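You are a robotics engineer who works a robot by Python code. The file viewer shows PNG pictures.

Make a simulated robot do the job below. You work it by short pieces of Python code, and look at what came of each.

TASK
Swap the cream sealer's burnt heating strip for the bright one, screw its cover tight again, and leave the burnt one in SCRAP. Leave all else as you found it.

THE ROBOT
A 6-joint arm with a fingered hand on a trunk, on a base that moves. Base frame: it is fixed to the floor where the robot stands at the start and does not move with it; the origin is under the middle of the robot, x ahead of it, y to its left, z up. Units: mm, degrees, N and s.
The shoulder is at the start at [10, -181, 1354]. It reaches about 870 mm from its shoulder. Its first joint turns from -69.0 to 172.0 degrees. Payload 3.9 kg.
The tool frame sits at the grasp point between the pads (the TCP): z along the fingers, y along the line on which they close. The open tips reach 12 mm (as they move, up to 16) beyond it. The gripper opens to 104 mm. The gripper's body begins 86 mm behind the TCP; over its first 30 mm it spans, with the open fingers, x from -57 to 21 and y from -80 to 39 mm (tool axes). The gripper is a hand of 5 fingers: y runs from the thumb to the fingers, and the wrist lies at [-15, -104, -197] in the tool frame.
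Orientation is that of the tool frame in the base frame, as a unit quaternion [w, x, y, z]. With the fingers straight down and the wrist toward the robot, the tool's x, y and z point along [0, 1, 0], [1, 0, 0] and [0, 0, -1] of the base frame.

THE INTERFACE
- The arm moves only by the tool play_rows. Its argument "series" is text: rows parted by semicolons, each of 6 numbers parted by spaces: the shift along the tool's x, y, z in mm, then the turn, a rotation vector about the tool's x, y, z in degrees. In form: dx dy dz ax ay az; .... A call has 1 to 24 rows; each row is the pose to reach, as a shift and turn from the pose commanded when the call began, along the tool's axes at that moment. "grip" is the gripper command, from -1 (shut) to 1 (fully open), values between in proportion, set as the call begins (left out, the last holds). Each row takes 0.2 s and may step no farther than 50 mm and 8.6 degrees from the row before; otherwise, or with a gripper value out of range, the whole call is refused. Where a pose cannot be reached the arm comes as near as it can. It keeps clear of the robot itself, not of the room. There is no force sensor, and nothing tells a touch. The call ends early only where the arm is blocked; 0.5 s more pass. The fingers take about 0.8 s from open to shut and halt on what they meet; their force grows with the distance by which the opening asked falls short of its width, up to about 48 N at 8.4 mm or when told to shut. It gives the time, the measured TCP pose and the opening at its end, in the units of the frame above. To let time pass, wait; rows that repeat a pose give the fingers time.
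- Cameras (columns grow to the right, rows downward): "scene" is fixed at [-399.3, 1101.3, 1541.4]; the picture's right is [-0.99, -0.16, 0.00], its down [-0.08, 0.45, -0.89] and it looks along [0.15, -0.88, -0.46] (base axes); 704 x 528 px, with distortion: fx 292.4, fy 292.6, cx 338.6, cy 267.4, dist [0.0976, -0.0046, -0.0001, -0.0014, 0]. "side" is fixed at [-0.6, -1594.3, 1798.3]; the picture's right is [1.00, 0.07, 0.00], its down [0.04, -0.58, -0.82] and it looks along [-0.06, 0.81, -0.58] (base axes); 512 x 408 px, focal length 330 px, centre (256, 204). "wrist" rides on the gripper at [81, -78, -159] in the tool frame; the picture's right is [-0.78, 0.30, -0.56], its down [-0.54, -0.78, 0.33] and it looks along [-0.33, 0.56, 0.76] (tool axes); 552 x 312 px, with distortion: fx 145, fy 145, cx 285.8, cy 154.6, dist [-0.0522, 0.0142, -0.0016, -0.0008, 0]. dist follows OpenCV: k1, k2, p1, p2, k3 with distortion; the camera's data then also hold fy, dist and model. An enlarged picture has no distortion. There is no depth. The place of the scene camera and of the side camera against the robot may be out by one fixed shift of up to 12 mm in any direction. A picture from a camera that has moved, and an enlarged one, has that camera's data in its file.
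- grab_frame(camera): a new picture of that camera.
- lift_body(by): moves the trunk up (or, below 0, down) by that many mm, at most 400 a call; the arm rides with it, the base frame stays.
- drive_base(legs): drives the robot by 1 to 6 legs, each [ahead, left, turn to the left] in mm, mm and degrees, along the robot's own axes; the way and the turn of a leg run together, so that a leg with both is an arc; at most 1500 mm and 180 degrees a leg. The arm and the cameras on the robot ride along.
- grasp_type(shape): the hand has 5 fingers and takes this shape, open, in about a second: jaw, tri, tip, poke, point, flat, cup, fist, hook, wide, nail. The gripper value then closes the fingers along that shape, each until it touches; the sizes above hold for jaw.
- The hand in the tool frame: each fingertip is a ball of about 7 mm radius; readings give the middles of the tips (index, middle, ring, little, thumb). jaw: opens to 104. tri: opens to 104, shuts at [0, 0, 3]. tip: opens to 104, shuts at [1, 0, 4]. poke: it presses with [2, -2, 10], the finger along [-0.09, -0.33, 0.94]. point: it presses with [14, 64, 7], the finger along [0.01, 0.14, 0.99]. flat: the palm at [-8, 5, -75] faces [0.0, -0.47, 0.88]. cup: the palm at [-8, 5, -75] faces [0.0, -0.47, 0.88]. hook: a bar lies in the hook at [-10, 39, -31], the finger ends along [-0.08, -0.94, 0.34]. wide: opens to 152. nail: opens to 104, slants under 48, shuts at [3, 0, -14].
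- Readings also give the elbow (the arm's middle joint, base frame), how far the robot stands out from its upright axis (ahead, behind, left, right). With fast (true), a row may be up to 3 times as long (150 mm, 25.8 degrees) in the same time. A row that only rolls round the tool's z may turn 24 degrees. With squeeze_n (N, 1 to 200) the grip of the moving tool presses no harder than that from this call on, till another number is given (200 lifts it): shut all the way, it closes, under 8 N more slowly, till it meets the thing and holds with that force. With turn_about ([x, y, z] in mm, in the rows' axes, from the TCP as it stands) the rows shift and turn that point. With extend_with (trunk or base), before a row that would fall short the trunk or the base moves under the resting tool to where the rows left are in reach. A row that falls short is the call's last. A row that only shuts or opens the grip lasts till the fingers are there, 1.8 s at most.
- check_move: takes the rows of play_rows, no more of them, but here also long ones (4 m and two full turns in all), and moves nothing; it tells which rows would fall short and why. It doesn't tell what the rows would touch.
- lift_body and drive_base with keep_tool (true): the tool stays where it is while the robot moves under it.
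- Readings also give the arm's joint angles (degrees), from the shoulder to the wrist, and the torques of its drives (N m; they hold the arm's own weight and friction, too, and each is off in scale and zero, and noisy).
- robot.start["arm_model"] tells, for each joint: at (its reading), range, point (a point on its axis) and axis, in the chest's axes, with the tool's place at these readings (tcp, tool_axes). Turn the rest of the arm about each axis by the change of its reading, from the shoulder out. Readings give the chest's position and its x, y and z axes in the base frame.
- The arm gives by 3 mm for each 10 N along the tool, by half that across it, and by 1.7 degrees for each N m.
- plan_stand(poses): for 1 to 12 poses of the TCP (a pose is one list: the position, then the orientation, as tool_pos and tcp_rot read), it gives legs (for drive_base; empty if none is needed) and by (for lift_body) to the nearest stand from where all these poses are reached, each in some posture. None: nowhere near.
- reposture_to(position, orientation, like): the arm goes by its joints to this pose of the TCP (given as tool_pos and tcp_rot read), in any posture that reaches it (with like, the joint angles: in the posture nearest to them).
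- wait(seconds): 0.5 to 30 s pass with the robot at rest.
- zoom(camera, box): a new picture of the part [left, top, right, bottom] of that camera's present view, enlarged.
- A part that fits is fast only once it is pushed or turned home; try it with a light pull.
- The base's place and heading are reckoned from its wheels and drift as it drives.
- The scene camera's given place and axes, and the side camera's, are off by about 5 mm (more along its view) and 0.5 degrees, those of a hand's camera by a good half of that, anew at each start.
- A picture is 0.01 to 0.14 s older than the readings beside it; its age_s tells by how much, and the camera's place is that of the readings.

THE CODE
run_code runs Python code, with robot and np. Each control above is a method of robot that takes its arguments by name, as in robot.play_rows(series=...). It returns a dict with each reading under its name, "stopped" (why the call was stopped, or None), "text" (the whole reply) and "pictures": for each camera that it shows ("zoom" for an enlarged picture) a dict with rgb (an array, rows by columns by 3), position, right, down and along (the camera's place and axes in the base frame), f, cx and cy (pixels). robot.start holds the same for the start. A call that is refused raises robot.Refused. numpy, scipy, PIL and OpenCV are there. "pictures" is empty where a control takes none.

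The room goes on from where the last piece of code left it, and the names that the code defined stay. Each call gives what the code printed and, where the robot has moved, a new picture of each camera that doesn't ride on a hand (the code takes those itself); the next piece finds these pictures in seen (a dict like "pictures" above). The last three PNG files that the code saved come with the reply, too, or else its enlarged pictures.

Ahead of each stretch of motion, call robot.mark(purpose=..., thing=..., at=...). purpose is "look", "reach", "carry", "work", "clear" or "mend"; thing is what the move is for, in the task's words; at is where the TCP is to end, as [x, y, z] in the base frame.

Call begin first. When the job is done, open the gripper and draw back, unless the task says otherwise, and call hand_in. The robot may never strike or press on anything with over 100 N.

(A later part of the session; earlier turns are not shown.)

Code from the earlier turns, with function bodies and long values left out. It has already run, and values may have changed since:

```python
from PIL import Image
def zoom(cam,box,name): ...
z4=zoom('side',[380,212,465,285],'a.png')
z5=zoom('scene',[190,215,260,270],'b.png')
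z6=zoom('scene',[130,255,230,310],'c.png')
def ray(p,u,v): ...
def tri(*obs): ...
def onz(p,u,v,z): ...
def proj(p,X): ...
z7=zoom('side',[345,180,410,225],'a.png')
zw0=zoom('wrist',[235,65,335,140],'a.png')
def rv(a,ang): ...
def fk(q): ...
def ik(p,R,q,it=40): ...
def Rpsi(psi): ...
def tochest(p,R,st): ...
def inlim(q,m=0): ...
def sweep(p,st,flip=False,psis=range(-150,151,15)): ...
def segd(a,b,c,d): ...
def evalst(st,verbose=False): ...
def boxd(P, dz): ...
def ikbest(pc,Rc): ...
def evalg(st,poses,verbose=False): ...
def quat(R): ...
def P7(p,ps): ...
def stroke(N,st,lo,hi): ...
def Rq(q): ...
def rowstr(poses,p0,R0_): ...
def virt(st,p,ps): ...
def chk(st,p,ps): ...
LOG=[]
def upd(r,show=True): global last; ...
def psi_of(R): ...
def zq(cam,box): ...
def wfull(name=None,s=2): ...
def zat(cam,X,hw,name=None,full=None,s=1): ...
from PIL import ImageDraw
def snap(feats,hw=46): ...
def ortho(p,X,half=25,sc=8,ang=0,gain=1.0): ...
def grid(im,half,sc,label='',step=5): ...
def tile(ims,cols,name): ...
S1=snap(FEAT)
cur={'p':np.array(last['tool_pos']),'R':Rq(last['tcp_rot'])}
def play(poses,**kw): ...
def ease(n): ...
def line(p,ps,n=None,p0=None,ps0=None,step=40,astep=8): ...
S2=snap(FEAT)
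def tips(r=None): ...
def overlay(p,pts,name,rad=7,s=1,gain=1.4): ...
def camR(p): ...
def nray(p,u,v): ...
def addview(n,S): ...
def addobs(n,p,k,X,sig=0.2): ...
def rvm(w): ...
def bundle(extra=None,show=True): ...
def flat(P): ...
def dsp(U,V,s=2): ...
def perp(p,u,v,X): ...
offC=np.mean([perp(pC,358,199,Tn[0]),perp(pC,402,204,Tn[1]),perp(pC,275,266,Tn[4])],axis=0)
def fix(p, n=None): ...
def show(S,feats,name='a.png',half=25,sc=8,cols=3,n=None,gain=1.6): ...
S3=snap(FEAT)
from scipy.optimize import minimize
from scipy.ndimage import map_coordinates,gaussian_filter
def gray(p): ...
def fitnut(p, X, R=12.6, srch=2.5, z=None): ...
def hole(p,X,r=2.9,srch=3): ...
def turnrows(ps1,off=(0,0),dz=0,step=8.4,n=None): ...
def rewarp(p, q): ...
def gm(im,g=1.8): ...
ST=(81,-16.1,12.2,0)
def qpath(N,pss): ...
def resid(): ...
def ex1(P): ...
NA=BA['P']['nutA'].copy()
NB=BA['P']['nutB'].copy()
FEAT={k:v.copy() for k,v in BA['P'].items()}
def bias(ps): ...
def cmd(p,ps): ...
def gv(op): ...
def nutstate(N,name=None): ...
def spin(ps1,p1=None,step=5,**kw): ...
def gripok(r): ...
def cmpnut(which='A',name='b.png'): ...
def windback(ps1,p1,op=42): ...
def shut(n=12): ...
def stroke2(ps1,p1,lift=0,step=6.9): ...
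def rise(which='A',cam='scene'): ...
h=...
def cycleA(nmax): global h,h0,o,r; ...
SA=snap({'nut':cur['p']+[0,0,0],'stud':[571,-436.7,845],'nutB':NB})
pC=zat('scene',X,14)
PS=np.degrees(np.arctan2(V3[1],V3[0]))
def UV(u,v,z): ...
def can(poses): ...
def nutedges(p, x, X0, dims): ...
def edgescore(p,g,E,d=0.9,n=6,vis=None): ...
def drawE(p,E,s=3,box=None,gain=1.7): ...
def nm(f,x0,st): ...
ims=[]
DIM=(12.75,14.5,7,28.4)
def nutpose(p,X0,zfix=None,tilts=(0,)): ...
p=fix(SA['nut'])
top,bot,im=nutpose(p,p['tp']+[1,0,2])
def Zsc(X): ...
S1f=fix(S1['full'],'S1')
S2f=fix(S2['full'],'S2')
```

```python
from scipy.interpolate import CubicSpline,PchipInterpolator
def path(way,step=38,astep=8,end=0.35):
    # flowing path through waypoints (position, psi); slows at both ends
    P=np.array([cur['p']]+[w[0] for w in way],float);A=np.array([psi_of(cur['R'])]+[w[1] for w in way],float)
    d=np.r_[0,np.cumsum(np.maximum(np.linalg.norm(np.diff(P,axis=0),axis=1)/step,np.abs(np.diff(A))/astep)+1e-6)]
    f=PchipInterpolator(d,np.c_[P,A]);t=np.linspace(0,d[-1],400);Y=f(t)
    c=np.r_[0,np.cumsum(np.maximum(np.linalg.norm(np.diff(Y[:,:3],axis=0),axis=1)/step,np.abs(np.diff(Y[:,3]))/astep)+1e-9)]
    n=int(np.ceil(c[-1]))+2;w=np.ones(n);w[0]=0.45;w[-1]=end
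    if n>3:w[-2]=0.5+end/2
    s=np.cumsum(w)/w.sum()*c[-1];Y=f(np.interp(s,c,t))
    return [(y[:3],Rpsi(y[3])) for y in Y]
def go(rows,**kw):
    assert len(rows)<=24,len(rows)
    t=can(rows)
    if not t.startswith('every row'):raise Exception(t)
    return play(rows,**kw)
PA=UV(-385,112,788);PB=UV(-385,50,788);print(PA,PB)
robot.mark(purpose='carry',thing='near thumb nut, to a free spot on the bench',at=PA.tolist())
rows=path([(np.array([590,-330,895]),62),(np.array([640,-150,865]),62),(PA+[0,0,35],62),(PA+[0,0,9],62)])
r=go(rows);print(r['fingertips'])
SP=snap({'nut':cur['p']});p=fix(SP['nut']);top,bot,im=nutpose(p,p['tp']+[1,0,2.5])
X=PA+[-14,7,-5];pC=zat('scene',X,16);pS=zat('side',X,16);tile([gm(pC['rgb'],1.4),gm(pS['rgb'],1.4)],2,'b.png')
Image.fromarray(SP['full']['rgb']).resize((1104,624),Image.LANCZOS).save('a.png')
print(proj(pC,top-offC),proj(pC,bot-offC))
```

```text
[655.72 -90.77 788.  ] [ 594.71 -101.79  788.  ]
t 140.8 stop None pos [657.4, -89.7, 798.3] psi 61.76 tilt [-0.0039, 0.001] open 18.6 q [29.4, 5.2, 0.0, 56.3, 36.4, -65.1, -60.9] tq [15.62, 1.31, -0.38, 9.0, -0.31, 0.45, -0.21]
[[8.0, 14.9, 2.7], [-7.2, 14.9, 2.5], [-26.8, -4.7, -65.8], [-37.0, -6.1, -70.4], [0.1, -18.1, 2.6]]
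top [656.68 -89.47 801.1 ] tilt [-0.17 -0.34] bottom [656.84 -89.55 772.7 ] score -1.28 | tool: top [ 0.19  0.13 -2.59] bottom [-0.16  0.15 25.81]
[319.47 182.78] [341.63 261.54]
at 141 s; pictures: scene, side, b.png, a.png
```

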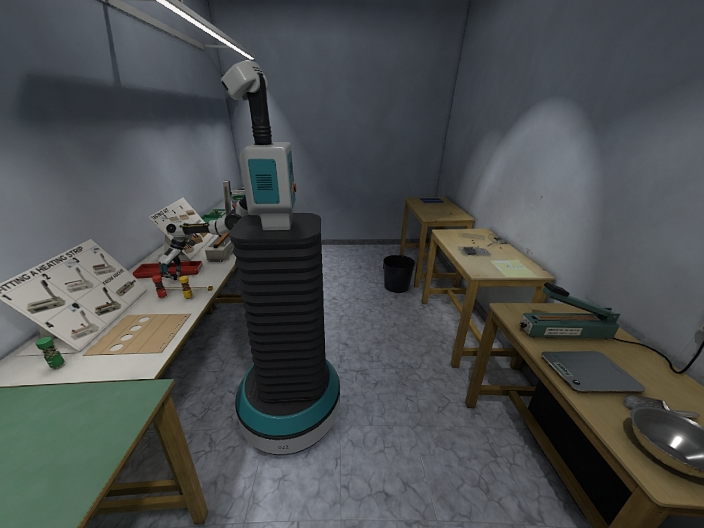

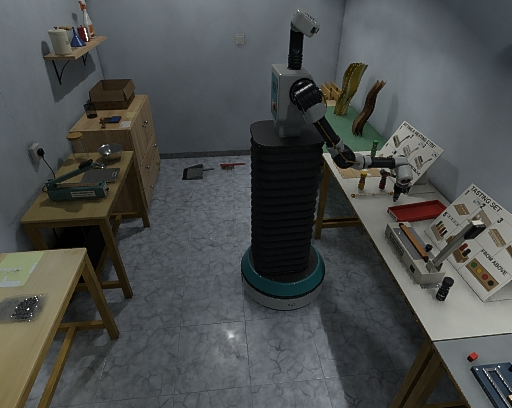

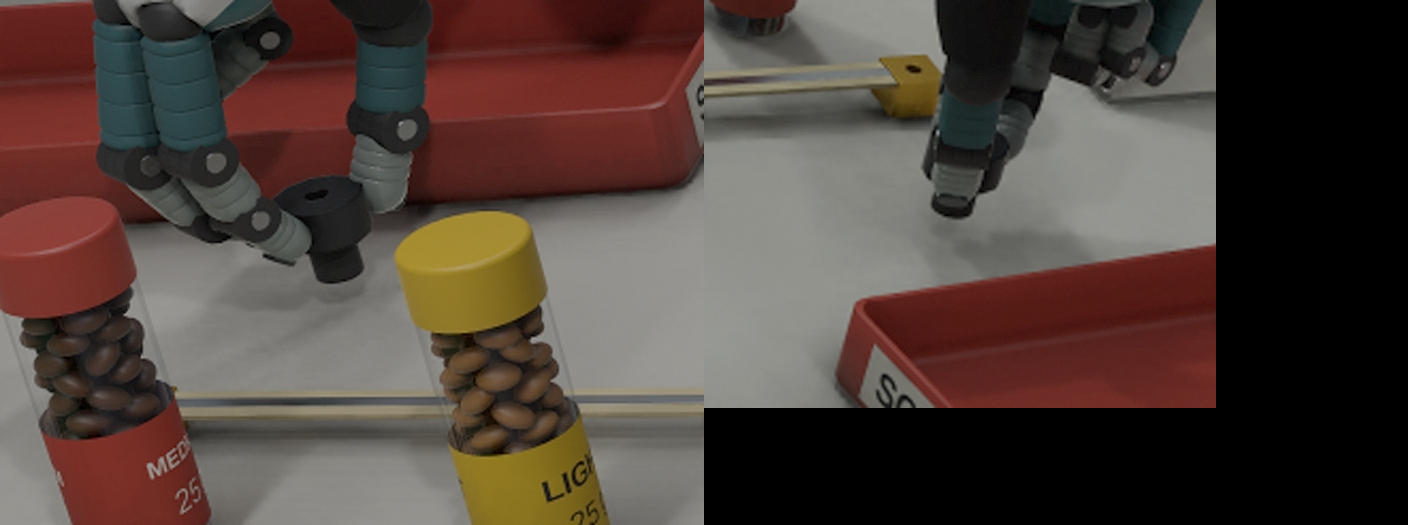

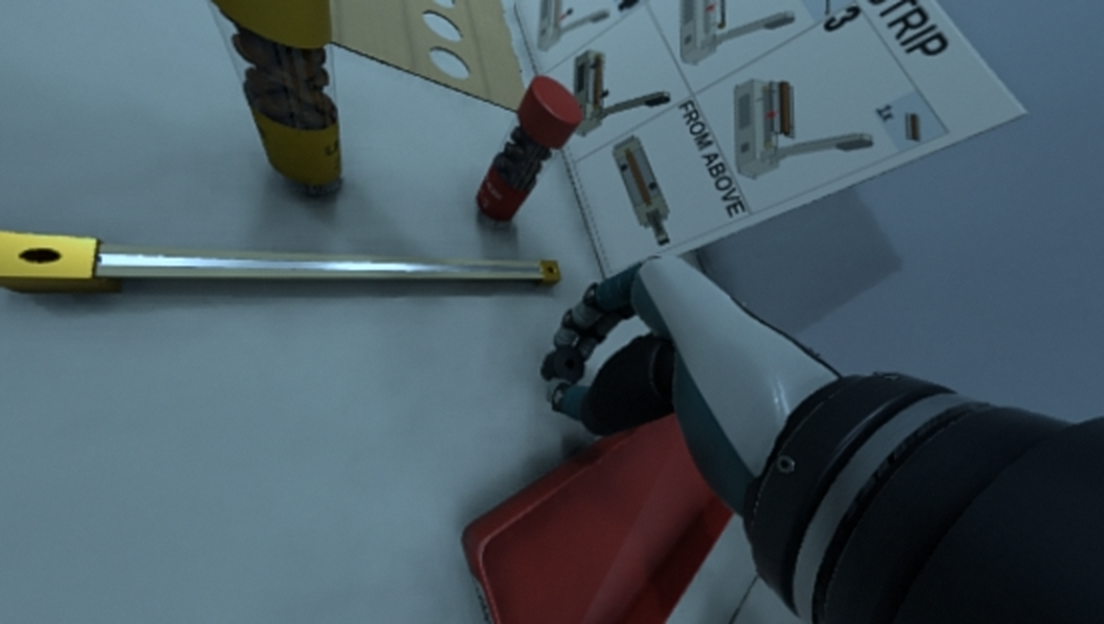

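```python
print('nut bottom (fixed frame)',tri((pC,339,273),(pS,248,207)))
zq1=zq('scene',[140,262,165,282]);Image.fromarray(gm(zq1['rgb'],1.4)).save('a.png')
print('card1 corner',tri((z7,472,138),(z6,119,311)))
NS={'n1':np.array([445,-43,776.]),'n2':np.array([664,-6,776.])}
SN1=snap(NS);show(SN1,NS,'b.png',half=25,sc=8,cols=2)
```

```text
nut bottom (fixed frame) (array([642.72, -81.4 , 780.57]), [0.4, 0.4])
card1 corner (array([724.74,   7.38, 769.96]), [1.5, 1.5])
at 141 s; pictures: a.png, b.png
```

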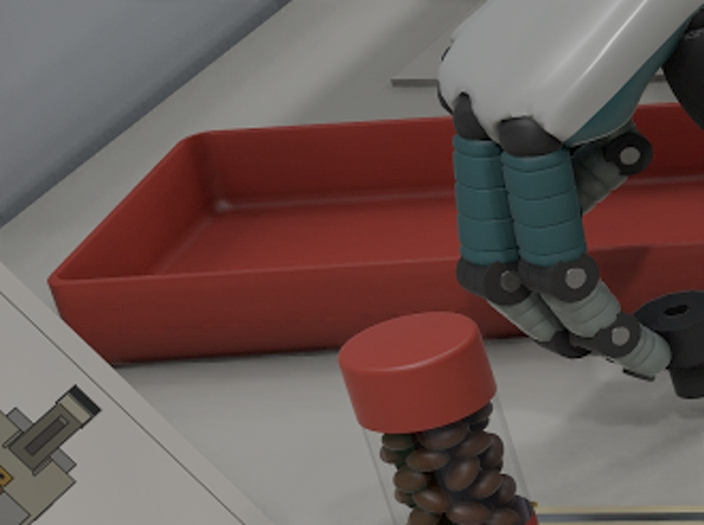

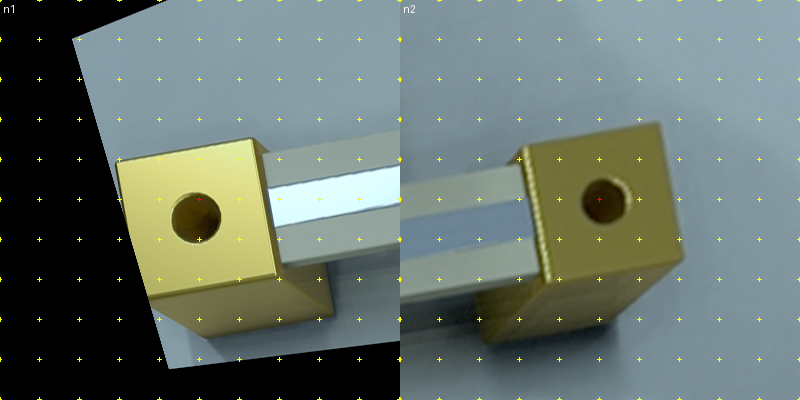

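```python
p0=cur['p'].copy();r=play([(p0-[0,0,z],cur['R']) for z in(4,8,10.5,11.8)]);print(r['fingertips'])
SP=snap({'nut':cur['p']});p=fix(SP['nut']);top,bot,im=nutpose(p,p['tp']+[0,0,2.8])
X=PA+[-14,7,-5];pC2=zat('scene',X,16);pS2=zat('side',X,16);tile([gm(pC2['rgb'],1.4),gm(pS2['rgb'],1.4)],2,'b.png')
SN2=snap(NS)
for k in NS:print(hole(fix(SN1[k]),NS[k]),hole(fix(SN2[k]),NS[k]))
```

```text
t 142.5 stop None pos [656.1, -91.7, 785.0] psi 61.76 tilt [-0.0015, 0.0024] open 18.6 q [30.3, 5.3, 0.0, 52.4, 37.4, -62.7, -63.1] tq [15.01, 0.84, -0.51, 7.28, -0.4, 0.09, -0.21]
[[8.3, 15.2, 4.1], [-9.4, 15.3, 2.8], [-26.8, -4.7, -65.8], [-37.0, -6.1, -70.4], [0.1, -18.1, 2.6]]
top [655.27 -91.01 789.03] tilt [ 0.05 -0.2 ] bottom [655.37 -90.98 760.63] score -1.31 | tool: top [ 0.49 -0.05 -3.71] bottom [ 0.32 -0.03 24.69]
(array([444.59, -45.21, 776.  ]), np.float64(3.04), np.float64(2.88)) (array([443.97, -45.37, 776.  ]), np.float64(3.07), np.float64(2.58))
(array([664.43,  -6.25, 776.  ]), np.float64(2.76), np.float64(1.98)) (array([663.21,  -6.53, 776.  ]), np.float64(2.74), np.float64(2.0))
at 143 s; pictures: scene, side, b.png
```

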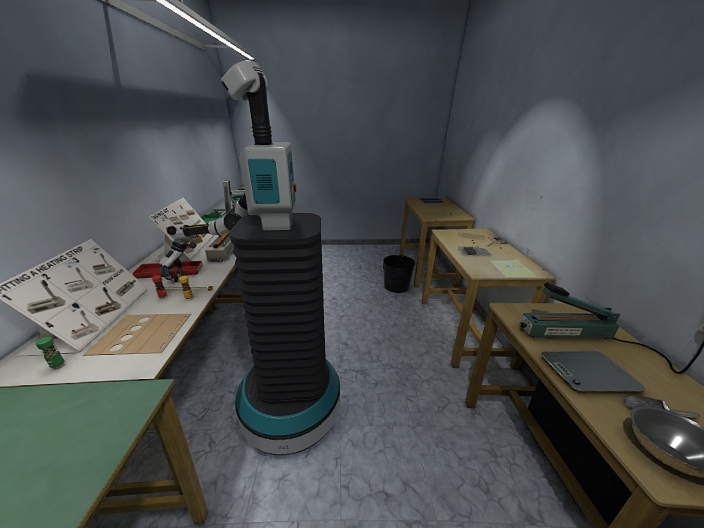

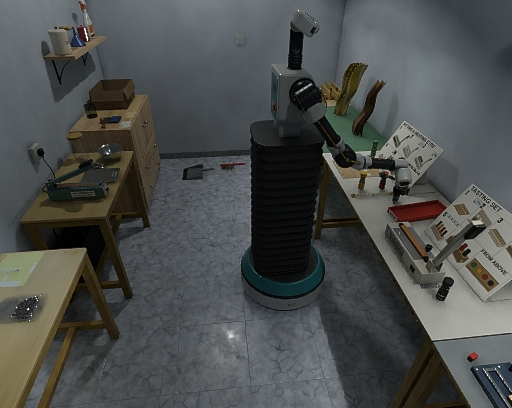

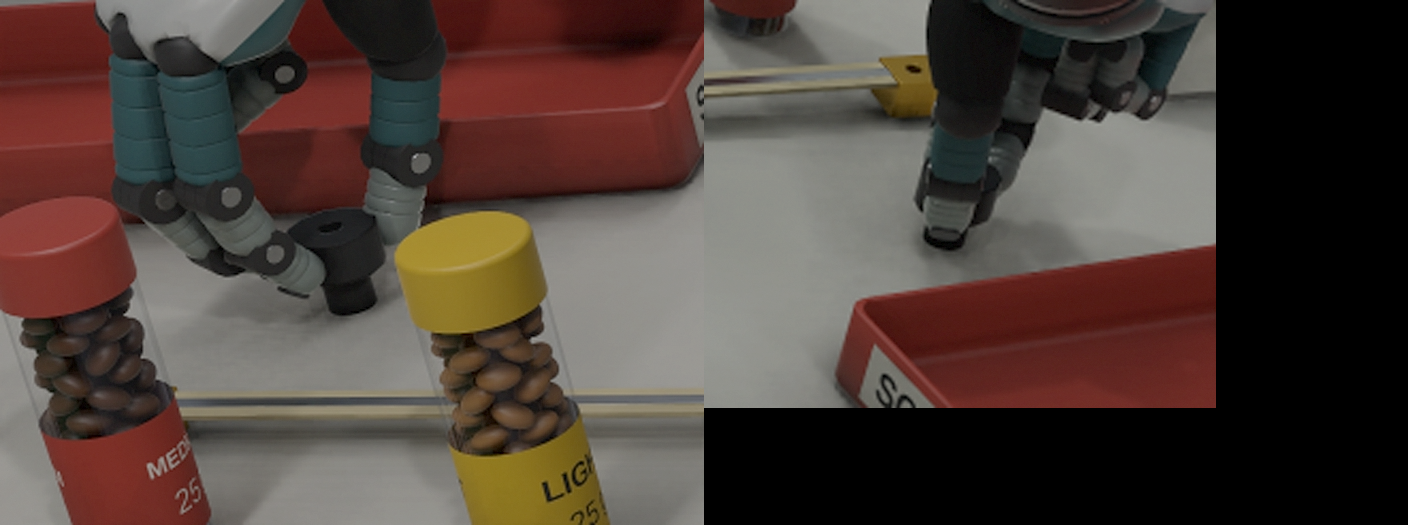

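```python
print('nut bottom (fixed frame)',tri((pC2,351,305),(pS2,240,238)))
robot.mark(purpose='clear',thing='near thumb nut',at=(cur['p']+[0,0,30]).tolist())
r=play([(cur['p'].copy(),cur['R'])],grip=gv(42))
SP=snap({'nut':cur['p']});p=fix(SP['nut']);top,bot,im=nutpose(p,p['tp']+[0,0,3.5]);tile([im],1,'a.png')
PARKA={'cmd':cur['p'].copy(),'top':top}
for dz in(-30,-50,-70,-90,-130):
    st=ST[:3]+(dz,);print(dz,stroke(NB+[0,0,-1],st,-130,40),stroke(NA,st,-130,90),'cover',evalg(st,[(UV(0,0,845),PS)]),'tray',evalg(st,[(np.array([735,-190,780.]),-72)]),'PB',evalg(st,[(PB,62)]))
for ps in(-110,-100,-60,-30,0,10,20):evalg(ST[:3]+(-70,),[(NB,ps)],True)
```

```text
nut bottom (fixed frame) (array([642.66, -82.53, 768.34]), [0.4, 0.4])
t 144.1 stop None pos [656.9, -92.1, 784.0] psi 61.76 tilt [-0.0019, 0.0005] open 42.1 q [30.3, 5.2, 0.0, 52.3, 37.4, -62.7, -63.1] tq [16.52, 1.39, -0.32, 8.17, -0.32, 0.3, -0.17]
top [655.87 -91.44 788.61] tilt [ 0.02 -0.06] bottom [655.9  -91.43 760.21] score -1.43 | tool: top [ 0.84 -0.18 -4.48] bottom [ 0.73 -0.16 23.92]
-30 (-90, 20, np.float64(2.4)) (-130, 90, np.float64(1.9)) cover 35.350434128556174 tray -99 PB -4.154857841347351
-50 (-90, 20, np.float64(2.0)) (-110, 90, np.float64(1.9)) cover 35.866391303567326 tray -99 PB -3.906983816330225
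-70 (-100, 20, np.float64(1.8)) (-100, 90, np.float64(2.1)) cover 36.073599158868774 tray -99 PB -3.42602485642243
-90 (-100, 30, np.float64(1.9)) (-100, 90, np.float64(2.5)) cover 35.89367457700206 tray -11.967974223195455 PB -2.7356736913645157
-130 (-110, 30, np.float64(1.7)) (0, 0, 99) cover 33.754658421542274 tray 10.593976614519079 PB -0.7621155174678241
[ 656.93 -543.05  861.81] -100 [ 45.  30.   0.  30. -16. -80.  93.] [ 383. -308. 1103.] [ 660. -438. 1059.] 10 164
[ 656.93 -543.05  861.81] -60 [ 22.  38.   0.  62.   3. -70.  62.] [ 295. -367. 1054.] [ 592. -460. 1059.] 42 152
[ 656.93 -543.05  861.81] -30 [ 13.  46.   0.  69.  25. -56.  33.] [ 260. -410. 1068.] [ 559. -504. 1059.] 46 180
[ 656.93 -543.05  861.81] 0 [ 16.  51.   0.  63.  56. -52. -11.] [ 266. -430. 1095.] [ 553. -558. 1059.] 42 205
[ 656.93 -543.05  861.81] 10 [ 20.  52.   0.  57.  64. -55. -29.] [ 281. -428. 1104.] [ 557. -576. 1059.] 37 209
[ 656.93 -543.05  861.81] 20 [ 28.  51.   0.  47.  70. -61. -47.] [ 305. -420. 1116.] [ 564. -593. 1059.] 27 212
at 144 s; pictures: scene, side, a.png
```

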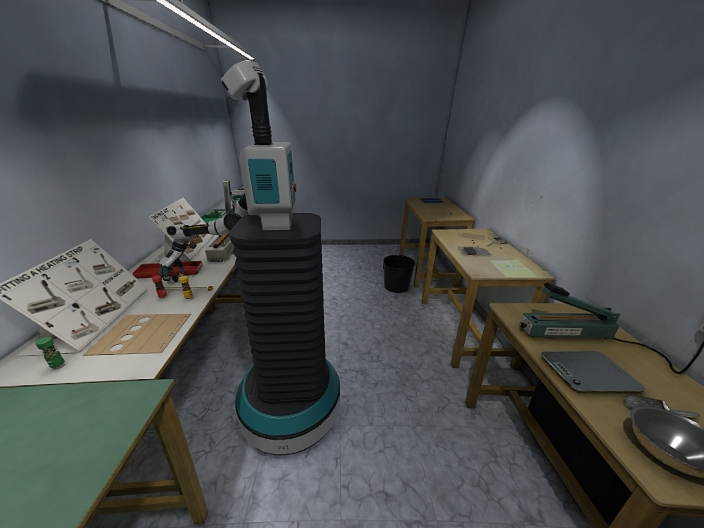

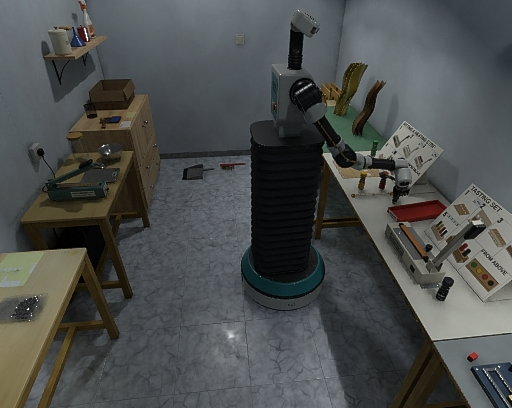

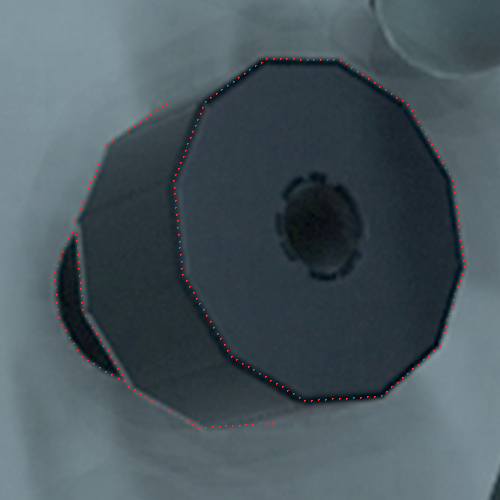

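```python
TZ=760.5
TC=np.array([738+14,-175.5-8,0.]);TD=np.array([280.75,91.2,0]);TD/=np.linalg.norm(TD)
for dz in(-105,-125):
    st=ST[:3]+(dz,);print('dz',dz)
    for p,ps in[(NB,-110),(NB,-100),(NB,25),(NB+[0,0,40],20),(UV(0,0,890),PS),(UV(-140,-20,890),PS),(UV(-285,-40,880),PS),(UV(-285,-40,772),PS),(TC-18*TD+[0,0,776],-72),(TC-18*TD+[0,0,850],-72),(np.array([554,-26,775.]),100),(np.array([554,-26,880.]),100),(PB,62),(PB+[0,0,90],62)]:
        if evalg(st,[(p,ps)],True)==-99:print('fail',p,ps)
```

```text
dz -105
[ 656.93 -543.05  861.81] -110 [ 52.  30.   0.  24. -19. -86.  99.] [ 404. -304. 1099.] [ 679. -440. 1059.] 4 184
[ 656.93 -543.05  861.81] -100 [ 43.  31.   0.  40. -14. -87.  90.] [ 375. -318. 1064.] [ 660. -438. 1059.] 20 164
[ 656.93 -543.05  861.81] 25 [ 29.  54.   0.  50.  72. -67. -49.] [ 305. -430. 1095.] [ 569. -601. 1059.] 30 224
[ 656.93 -543.05  901.81] 20 [ 23.  59.   0.  62.  73. -65. -35.] [ 281. -451. 1103.] [ 564. -593. 1099.] 42 238
[ 613.91 -489.54  890.  ] 10.234127568528013 [-13.  74.   0.  91.  71. -41.   5.] [ 206. -504. 1156.] [ 514. -523. 1087.] 31 287
[ 569.35 -355.32  890.  ] 10.234127568528013 [-24.  72.   0. 116.  41. -45.  40.] [ 184. -506. 1148.] [ 469. -389. 1087.] 28 255
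[ 523.91 -216.19  880.  ] 10.234127568528013 [ -6.  20.   0. 129.  13. -85.  14.] [ 151. -306.  937.] [ 424. -250. 1077.] 15 53
[ 523.91 -216.19  772.  ] 10.234127568528013 [-11.  13.   0. 114.   9. -66.   8.] [ 116. -275.  928.] [ 424. -250.  969.] 5 16
[ 734.88 -189.06  776.  ] -72 [ 52.  -3.   0.  18. -41. -72. 100.] [ 398. -122. 1068.] [688. -94. 973.] -2 107
[ 734.88 -189.06  850.  ] -72 [ 47.  -3.   0.  41. -39. -87.  88.] [ 383. -123. 1047.] [ 688.  -94. 1047.] 20 87
[554. -26. 775.] 100 [  22.   -3.    0.   84.   35. -101.  -78.] [ 274. -147.  955.] [ 587. -126.  972.] -7 -22
[554. -26. 880.] 100 [  26.   -3.    0.   98.   39. -116.  -66.] [ 294. -142.  966.] [ 587. -126. 1077.] -1 -4
[ 594.71 -101.79  788.  ] 62 [ 15.   7.   0.  94.  35. -84. -46.] [ 248. -212.  940.] [ 559. -201.  985.] -2 -6
[ 594.71 -101.79  878.  ] 62 [ 19.   9.   0. 106.  37. -96. -37.] [ 271. -217.  950.] [ 559. -201. 1075.] 4 13
dz -125
[ 656.93 -543.05  861.81] -110 [ 51.  31.   0.  30. -18. -90.  97.] [ 399. -309. 1073.] [ 679. -440. 1059.] 10 182
[ 656.93 -543.05  861.81] -100 [ 43.  32.   0.  43. -14. -90.  89.] [ 374. -322. 1045.] [ 660. -438. 1059.] 23 166
[ 656.93 -543.05  861.81] 25 [ 28.  56.   0.  54.  73. -68. -46.] [ 298. -438. 1080.] [ 569. -601. 1059.] 34 230
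[ 656.93 -543.05  901.81] 20 [ 23.  60.   0.  64.  74. -67. -33.] [ 278. -457. 1092.] [ 564. -593. 1099.] 44 245
[ 613.91 -489.54  890.  ] 10.234127568528013 [-21.  84.   0.  94.  77. -33.  10.] [ 215. -513. 1190.] [ 514. -523. 1087.] 23 319
fail [ 569.35 -355.32  890.  ] 10.234127568528013
[ 523.91 -216.19  880.  ] 10.234127568528013 [ -4.  21.   0. 131.  15. -88.  16.] [ 161. -312.  921.] [ 424. -250. 1077.] 13 60
[ 523.91 -216.19  772.  ] 10.234127568528013 [-10.  14.   0. 117.   9. -69.   9.] [ 120. -280.  909.] [ 424. -250.  969.] 7 21
[ 734.88 -189.06  776.  ] -72 [ 49.  -3.   0.  28. -40. -77.  96.] [ 389. -123. 1036.] [688. -94. 973.] 8 95
[ 734.88 -189.06  850.  ] -72 [ 47.  -3.   0.  45. -39. -90.  86.] [ 383. -123. 1028.] [ 688.  -94. 1047.] 20 88
[554. -26. 775.] 100 [  22.   -3.    0.   87.   36. -104.  -76.] [ 276. -147.  935.] [ 587. -126.  972.] -7 -20
[554. -26. 880.] 100 [  27.   -3.    0.  100.   40. -118.  -64.] [ 300. -141.  950.] [ 587. -126. 1077.] -3 2
[ 594.71 -101.79  788.  ] 62 [ 15.   7.   0.  97.  35. -87. -44.] [ 252. -213.  922.] [ 559. -201.  985.] -1 -3
[ 594.71 -101.79  878.  ] 62 [ 20.   9.   0. 108.  37. -99. -35.] [ 279. -217.  934.] [ 559. -201. 1075.] 6 18
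at 144 s; pictures: none, as the robot has not moved
```

```python
robot.mark(purpose='reach',thing='far thumb nut of the cover',at=[657,-543,895])
rows=path([(cur['p']+[0,0,32],52),(np.array([645,-230,890]),5),(np.array([650,-450,985]),-62),(np.array([657.4,-543.2,1000]),-100)],step=45,astep=8.3);print(len(rows))
r=go(rows)
r=upd(robot.lift_body(by=-105));cur['p']=cur['p']+[0,0,-105];ST=ST[:3]+(-105,)
print(r['chest position'],r['robot x, y, heading'])
FEAT['studA']=np.array([571,-436.7,846.]);F2={k:FEAT[k] for k in('nutB','endA','endB','plA2','plA1','studA')}
S7=snap(F2);show(S7,F2);o=nutstate(NB)
```

```text
22
t 149.0 stop None pos [656.8, -546.6, 1000.1] psi -99.87 tilt [0.0002, 0.002] open 42.5 q [42.7, 33.0, 0.0, 46.5, -13.5, -92.8, 87.8] tq [15.52, 8.08, -0.27, 7.68, -1.58, 0.01, -0.19]
t 151.0 stop None pos [657.8, -545.0, 892.8] psi -99.98 tilt [-0.0018, 0.0022] open 42.5 q [42.0, 33.9, 0.0, 50.2, -12.0, -94.7, 87.8] tq [14.84, 7.95, -0.16, 6.72, -1.63, 0.06, -0.15]
[61.6, -25.4, 1248.6] [81.0, -16.2, 12.2]
nut [ 656.24 -543.66  861.81] angle 8.9 R 12.71 score 1.29 | in tool [-0.55 -1.08 32.09] tp [ 656.62 -544.89  893.9 ]
at 151 s; pictures: scene, side, a.png
```

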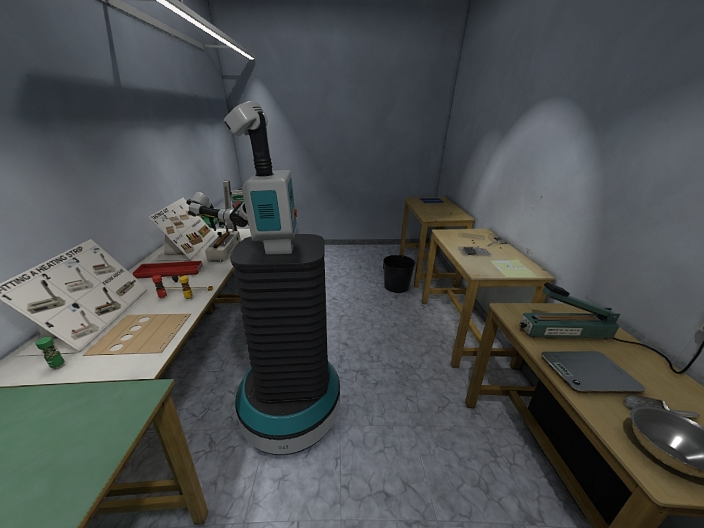

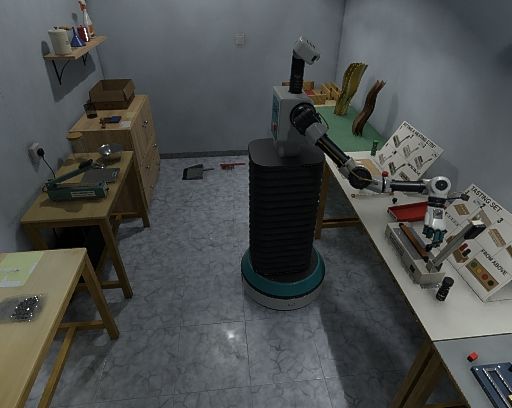

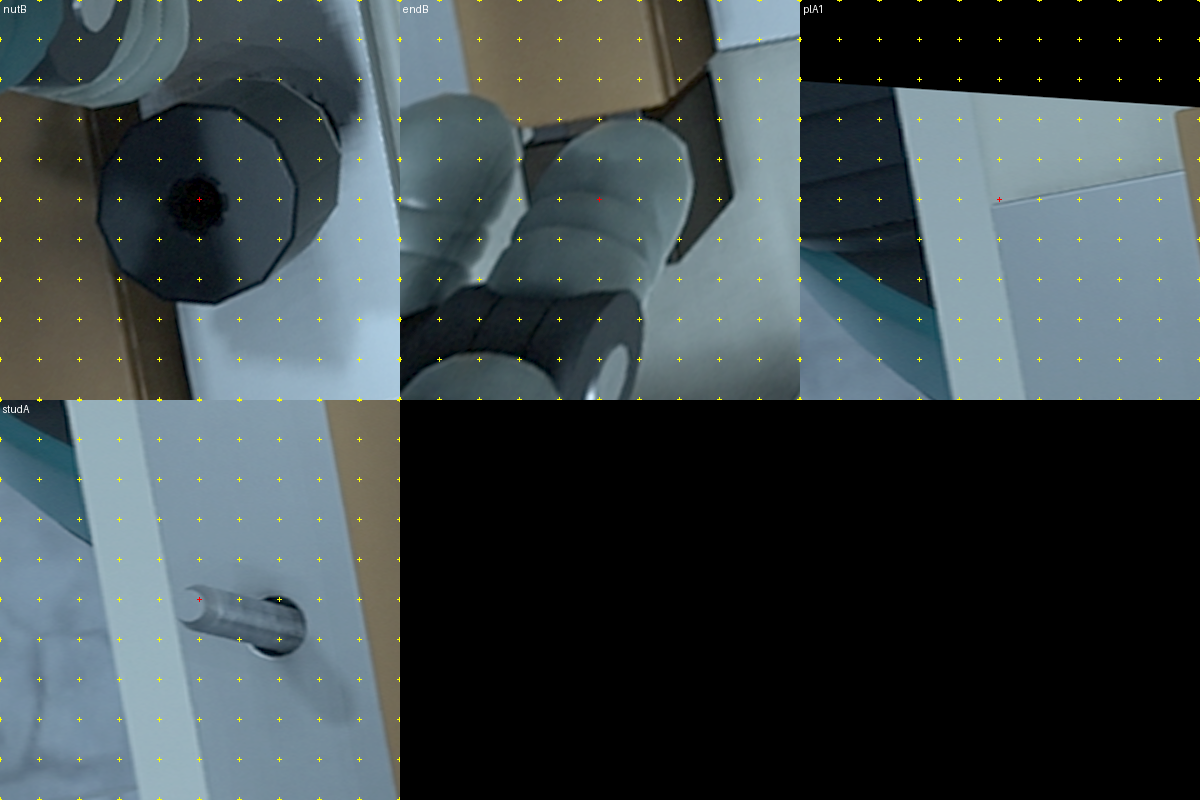

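```python
robot.mark(purpose='reach',thing='far thumb nut of the cover',at=[657,-543,860])
r=play([(np.array([657.1,-542.5,z]),Rpsi(-100)) for z in(884,869,861.2)]);o=nutstate(NB)
print(can(turnrows(22,step=6)))
if np.abs(o[2][:2]).max()<1.3:
    robot.mark(purpose='work',thing='unscrew the far thumb nut',at=[657,-543,860])
    r=shut(16);o=nutstate(NB)
    r=spin(-60,[657.2,-543,861.2],step=4.5);o=nutstate(NB,'a.png')
```

```text
t 152.0 stop None pos [655.2, -543.9, 857.9] psi -99.98 tilt [-0.0018, 0.0022] open 42.5 q [41.3, 32.5, 0.0, 45.1, -12.7, -89.4, 90.2] tq [15.98, 8.63, -0.65, 6.87, -1.56, 0.12, -0.22]
nut [ 655.72 -543.45  861.81] angle 10.7 R 12.6 score 1.05 | in tool [ 0.96 -0.31 -3.24] tp [ 654.72 -543.58  858.58]
every row is in reach
t 154.4 stop None pos [655.3, -543.4, 857.8] psi -99.87 tilt [-0.0018, 0.0022] open 16.6 q [41.0, 32.5, 0.0, 45.7, -12.5, -89.7, 90.2] tq [14.89, 10.36, -0.55, 7.52, -1.73, -0.51, -0.19]
   tips [[8.9, 14.7, 3.8], [-8.8, 13.9, 4.2], [0.6, -17.6, 3.5]]
nut [ 655.75 -543.15  861.81] angle 11.2 R 12.65 score 1.16 | in tool [ 0.81 -0.12 -3.77] tp [ 654.93 -543.12  858.04]
t 156.8 stop None pos [655.4, -544.5, 858.7] psi -60.09 tilt [-0.0044, 0.0009] open 15.2 q [20.9, 42.0, 0.0, 71.1, 6.8, -76.5, 62.2] tq [13.36, 13.99, -0.79, 8.72, -1.72, 0.89, -0.18]
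   tips [[10.1, 15.0, 4.2], [-9.0, 14.9, 3.0], [1.0, -16.3, 3.4]]
nut [ 656.14 -543.6   861.81] angle 18.0 R 12.94 score 1.25 | in tool [ 1.16  0.18 -2.78] tp [ 655.04 -544.01  859.04]
at 157 s; pictures: scene, side, a.png
```

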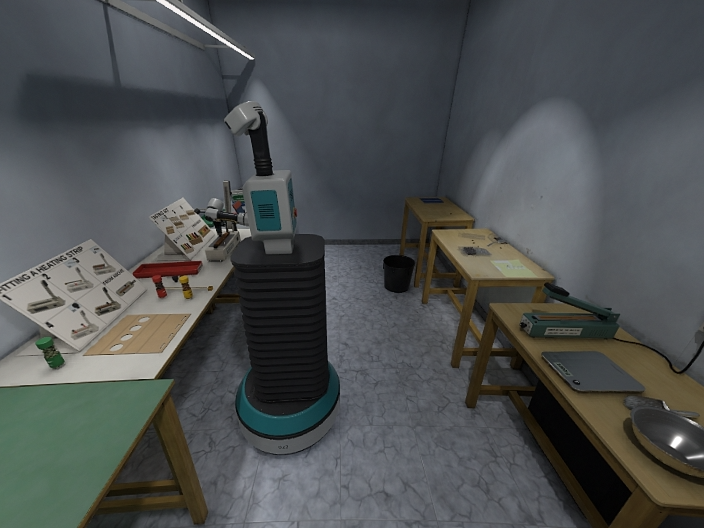

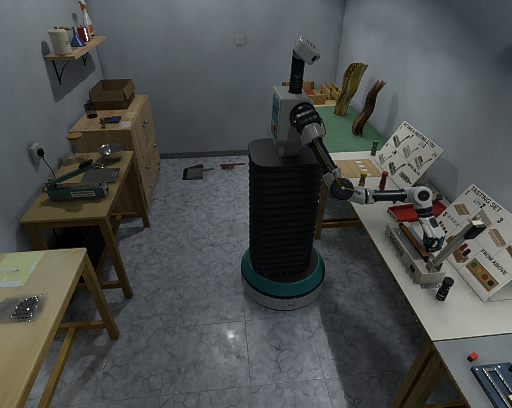

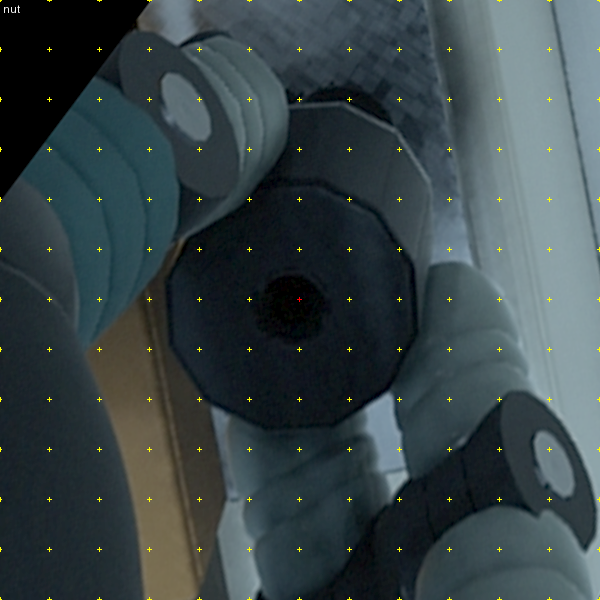

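```python
r=stroke2(15,[658.2,-542.8,862],step=6);o=nutstate(NB+[0,0,.3],'a.png');print(rise('B'))
Xw=np.array([600,-650,1060.]);pC=zat('scene',Xw,40);pS=zat('side',Xw,50);tile([gm(pC['rgb'],1.3),gm(pS['rgb'],1.3)],2,'c.png');cmpnut('B')
```

```text
t 159.9 stop None pos [658.1, -544.3, 859.7] psi 14.86 tilt [0.0, 0.0] open 16.0 q [19.1, 57.4, 0.0, 63.3, 70.6, -58.8, -29.6] tq [13.29, 16.97, -0.54, 7.21, -0.34, 1.26, -0.1]
   tips [[8.7, 14.0, 4.1], [-8.7, 12.4, 4.0], [1.1, -19.7, 3.1]]
nut [ 656.58 -543.17  862.11] angle 29.7 R 13.0 score 1.52 | in tool [ 1.08 -0.87 -2.3 ] tp [ 657.7  -543.99  859.81]
(np.float64(0.23), np.float64(0.4), 0.99)
at 160 s; pictures: scene, side, a.png, c.png, b.png
```

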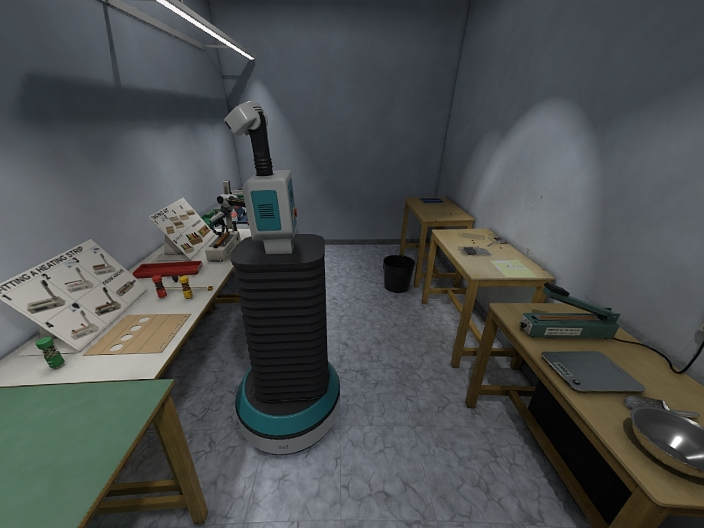

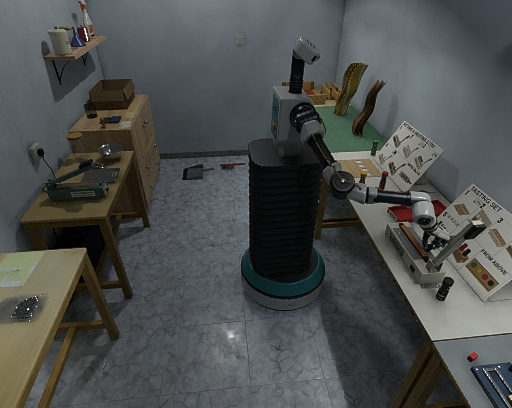

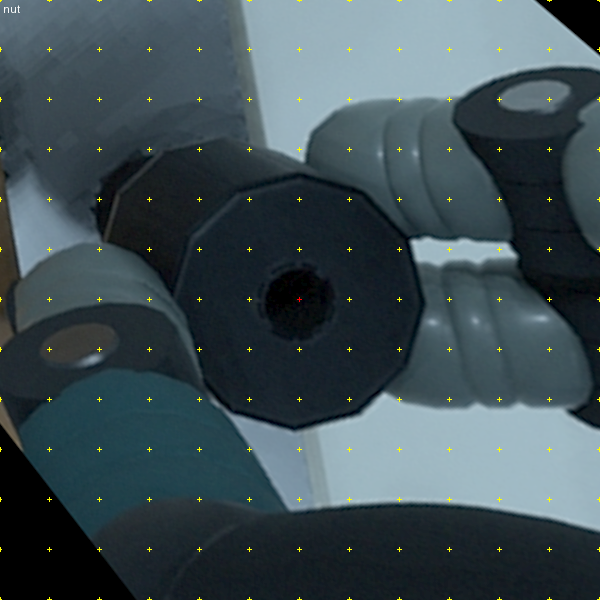

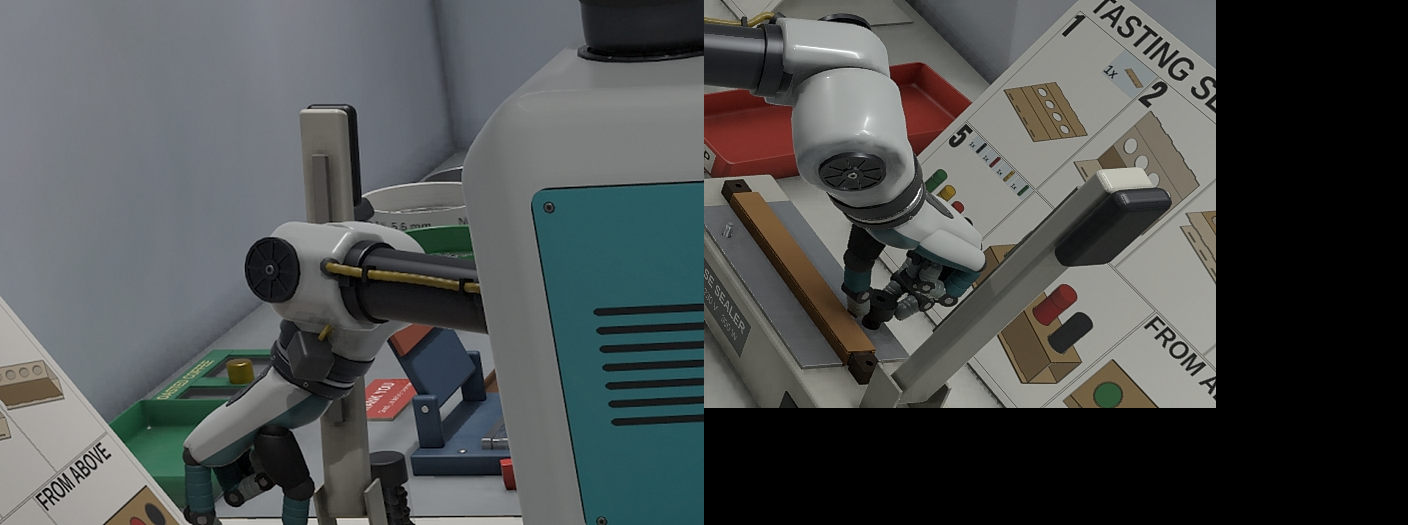

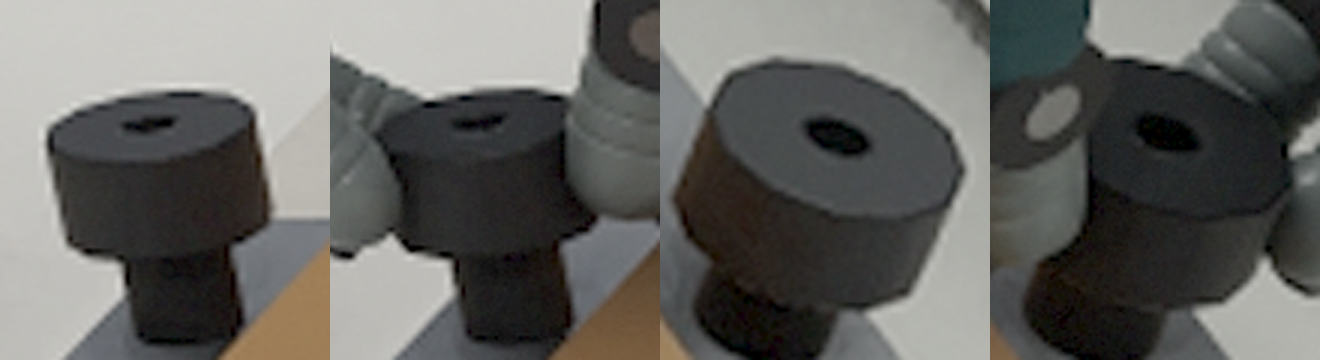

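```python
SH=np.array([14.7,-8,-9.5])
def armgeo(q,chest,CA):
    p,R,pts,axs=fk(np.array(q,float));return chest+pts@CA,axs@CA,chest+p@CA
CA=np.array(last['chest axes']);pts,axs,tcp=armgeo(last['joint angles'],np.array(last['chest position']),CA);print(tcp,pts[4],axs[4])
for nme,p,u,v in(('side cap',pS,148,172),('scene cap',pC,272,269)):
    o_,d=ray(p,u,v);o_=o_+SH;A=np.c_[axs[4],-d];s=np.linalg.lstsq(A,o_-pts[4],rcond=None)[0];print(nme,s[0],np.linalg.norm(A@s-(o_-pts[4])))
L0=tri((z4,335,290),(z5,390,125))[0]+SH;L1=tri((pC,322,111),(pS,417,178))[0]+SH;print(L0,L1)
Q,pc=qpath(NB+[0,0,-1],np.arange(0,41,5));c=tochest(NB,Rpsi(0),ST)[2:]
for ps,q in zip(range(0,41,5),Q):
    pts,axs,_=armgeo(q,c[0],c[1].T);a=pts[4]+axs[4]*90;b=pts[4]-axs[4]*90
    print(ps,q.round(0),'axis seg to lever',round(segd(a,b,L0,L1)))
```

```text
[ 656.97 -539.58  863.5 ] [ 559.99 -580.04 1061.03] [-0.16 -0.94 -0.29]
side cap 45.95379294717347 1.2585452844622562
scene cap -97.12399906163905 1.958134632365108
[ 646.72 -645.9   858.37] [ 657.23 -732.3  1137.89]
0 [ 13.  55.   0.  69.  57. -54.  -6.] axis seg to lever 122
5 [ 15.  56.   0.  66.  62. -55. -15.] axis seg to lever 119
10 [ 18.  55.   0.  63.  66. -57. -23.] axis seg to lever 116
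15 [ 21.  55.   0.  60.  69. -60. -32.] axis seg to lever 114
20 [ 25.  54.   0.  55.  71. -63. -41.] axis seg to lever 111
25 [ 29.  54.   0.  50.  72. -67. -49.] axis seg to lever 109
30 [ 36.  52.   0.  43.  71. -70. -58.] axis seg to lever 106
35 [ 46.  50.   0.  30.  67. -74. -70.] axis seg to lever 104
40 [ 46.  50.   0.  30.  68. -78. -75.] axis seg to lever 101
at 160 s; pictures: none, as the robot has not moved
```

```python
def q_(r):return None
VERB=False
def upd(r,show=True):
    global last
    last=r;LOG.append({k:v for k,v in r.items() if k not in('pictures','text','arm_model')})
    if show:print('t',r['clock'],r['stopped'] or '','pos',r['tool_pos'],'psi %.1f'%psi_of(Rq(r['tcp_rot'])),'open',r['opening'],'tq',r['joint torques'],*(('q',r['joint angles']) if VERB else ()))
    return r
hB=0.3;BS=np.array([657.9,-542.3]);BE=np.array([657.7,-542.3])
def cycleB(nmax,lift=0):
    global hB,r,o,h
    for k in range(nmax):
        r=windback(-102,np.r_[BS,862.3+hB]);o=nutstate(NB+[0,0,hB])
        if np.abs(o[2][:2]).max()>2.0:print('off centre');break
        r=shut(12)
        r=stroke2(25,np.r_[BE,862.2+hB],lift=lift,step=6);o=nutstate(NB+[0,0,hB+.35],'a.png');h=rise('B');print('rise',h)
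        if not gripok(r) or h[2]<0.6 or not(0.1<h[0]-hB<0.7):print('changed');break
        hB=h[0]
    cmpnut('B')
cycleB(3)
```

```text
t 164.6  pos [657.4, -542.5, 862.7] psi -102.2 open 41.9 tq [15.98, 8.4, -0.44, 7.29, -1.61, -0.01, -0.26]
nut [ 655.94 -544.08  862.11] angle 0.0 R 12.68 score 1.13 | in tool [-0.96  1.92  0.16] tp [ 657.28 -542.4   862.3 ]
t 165.9  pos [657.6, -542.7, 862.6] psi -102.1 open 20.0 tq [15.33, 8.29, -0.74, 7.27, -1.55, -0.08, -0.2]
   tips [[8.3, 15.7, 4.0], [-7.7, 18.8, 3.7], [0.0, -18.4, 3.7]]
t 170.9  pos [655.7, -543.7, 862.5] psi 24.7 open 17.4 tq [14.21, 15.52, -0.59, 6.92, -0.62, 2.1, -0.33]
   tips [[8.9, 15.2, 3.7], [-9.0, 15.8, 3.5], [0.1, -18.0, 2.6]]
nut [ 656.33 -543.42  862.46] angle 5.5 R 12.7 score 1.47 | in tool [-0.52  0.61 -0.25] tp [ 655.56 -543.2   862.22]
rise (np.float64(0.59), np.float64(-0.4), 0.99)
t 175.9  pos [657.8, -543.2, 862.7] psi -102.4 open 42.6 tq [16.43, 8.04, -0.69, 7.49, -1.62, 0.14, -0.18]
nut [ 656.07 -544.41  862.4 ] angle 5.4 R 12.68 score 1.15 | in tool [-0.67  1.5   0.34] tp [ 657.04 -543.09  862.74]
t 177.4  pos [657.8, -543.9, 861.8] psi -102.2 open 17.7 tq [15.5, 8.36, -0.07, 7.73, -1.56, -0.04, -0.14]
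   tips [[8.5, 15.7, 4.0], [-9.0, 18.1, 3.5], [0.5, -17.0, 3.5]]
t 182.4  pos [656.9, -543.6, 863.5] psi 25.2 open 18.3 tq [12.48, 14.57, -0.63, 6.4, -0.67, 1.47, -0.34]
   tips [[8.4, 15.0, 3.1], [-8.0, 14.7, 3.3], [2.1, -17.5, 2.9]]
nut [ 657.4  -543.66  862.75] angle 6.7 R 12.74 score 1.43 | in tool [-0.6   0.67  0.5 ] tp [ 656.55 -543.4   863.26]
rise (np.float64(0.95), np.float64(-0.6), 0.98)
t 187.4  pos [658.3, -543.3, 863.7] psi -101.9 open 41.8 tq [16.0, 8.14, -0.42, 7.49, -1.6, 0.06, -0.2]
nut [ 655.68 -545.26  862.76] angle 6.0 R 12.75 score 1.09 | in tool [-1.85  2.37  0.89] tp [ 657.97 -543.32  863.64]
off centre
at 187 s; pictures: scene, side, a.png, b.png
```

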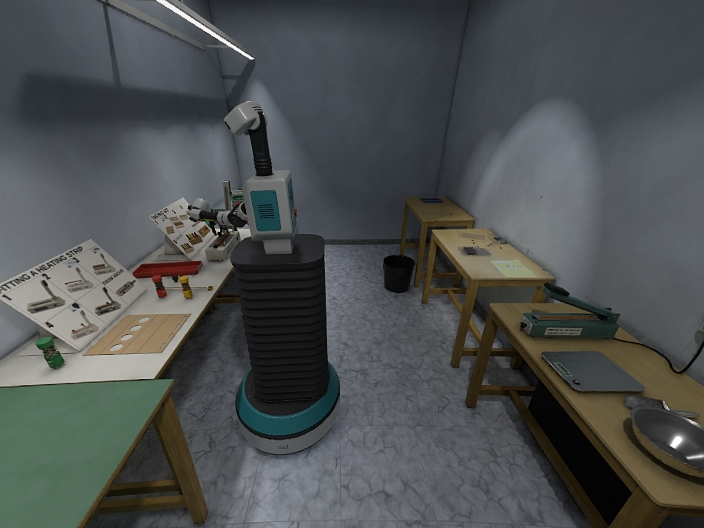

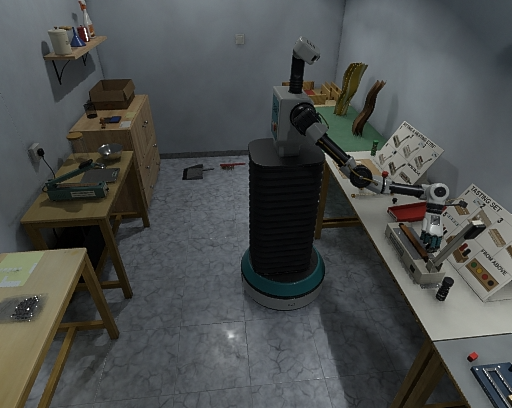

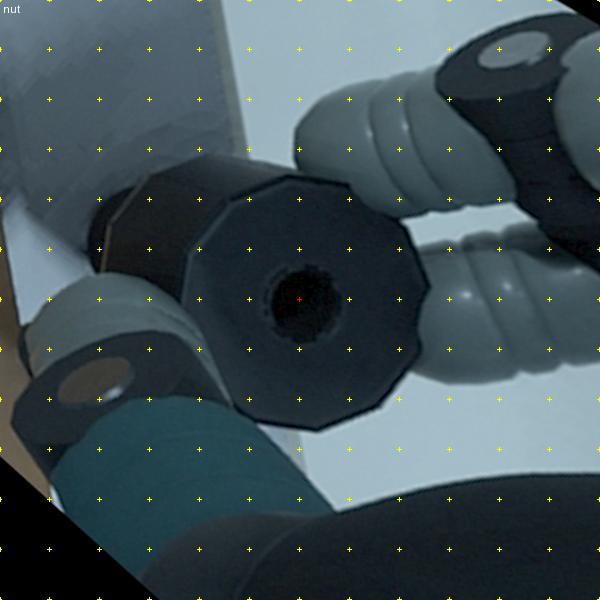

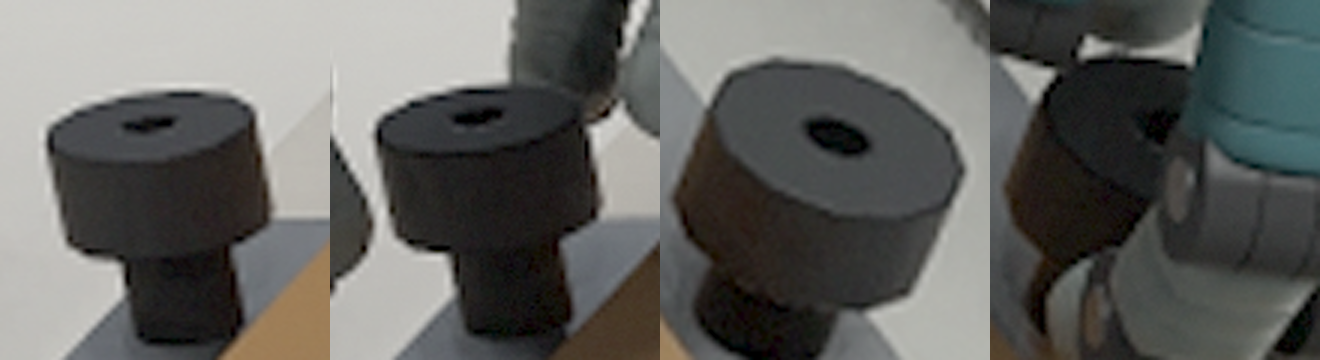

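```python
BS=np.array([657.1,-543.1]);BE=np.array([658.0,-542.4])
def cycleB(nmax,lift=0,first=False):
    global hB,r,o,h
    for k in range(nmax):
        if first and k==0:r=play([(np.r_[BS,860.2+hB],cur['R'])])
        else:r=windback(-102,np.r_[BS,860.2+hB])
        o=nutstate(NB+[0,0,hB])
        if np.abs(o[2][:2]).max()>2.3:print('off centre');break
        r=shut(12)
        r=stroke2(25,np.r_[BE,860.6+hB],lift=lift,step=6);o=nutstate(NB+[0,0,hB+.35],'a.png');h=rise('B');print('rise',h)
        if not gripok(r) or h[2]<0.6 or not(0.1<h[0]-hB<0.7):print('changed');break
        hB=h[0]
    cmpnut('B')
cycleB(4,first=True)
```

```text
t 188.0  pos [658.2, -543.6, 858.7] psi -101.8 open 41.8 tq [15.09, 9.51, -0.5, 7.44, -1.47, -0.17, -0.15]
nut [ 657.26 -542.79  862.76] angle 6.9 R 12.89 score 1.17 | in tool [-0.41 -0.64 -4.15] tp [ 657.52 -543.51  858.62]
t 189.8  pos [658.0, -543.9, 858.9] psi -101.8 open 15.5 tq [16.36, 8.96, -0.97, 7.38, -1.47, 0.05, -0.17]
   tips [[9.3, 14.0, 4.4], [-9.5, 14.9, 4.1], [0.2, -17.9, 2.5]]
t 194.8  pos [656.5, -543.0, 860.9] psi 25.0 open 14.9 tq [13.36, 15.7, -0.48, 6.68, -0.41, 1.08, -0.21]
   tips [[8.9, 13.3, 3.8], [-8.9, 14.1, 4.0], [0.1, -18.3, 3.8]]
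nut [ 656.68 -543.95  863.11] angle 8.0 R 12.78 score 1.5 | in tool [-0.99 -0.19 -2.17] tp [ 656.43 -542.96  860.94]
rise (np.float64(1.36), np.float64(-0.6), 0.99)
changed
at 195 s; pictures: scene, side, a.png, b.png
```

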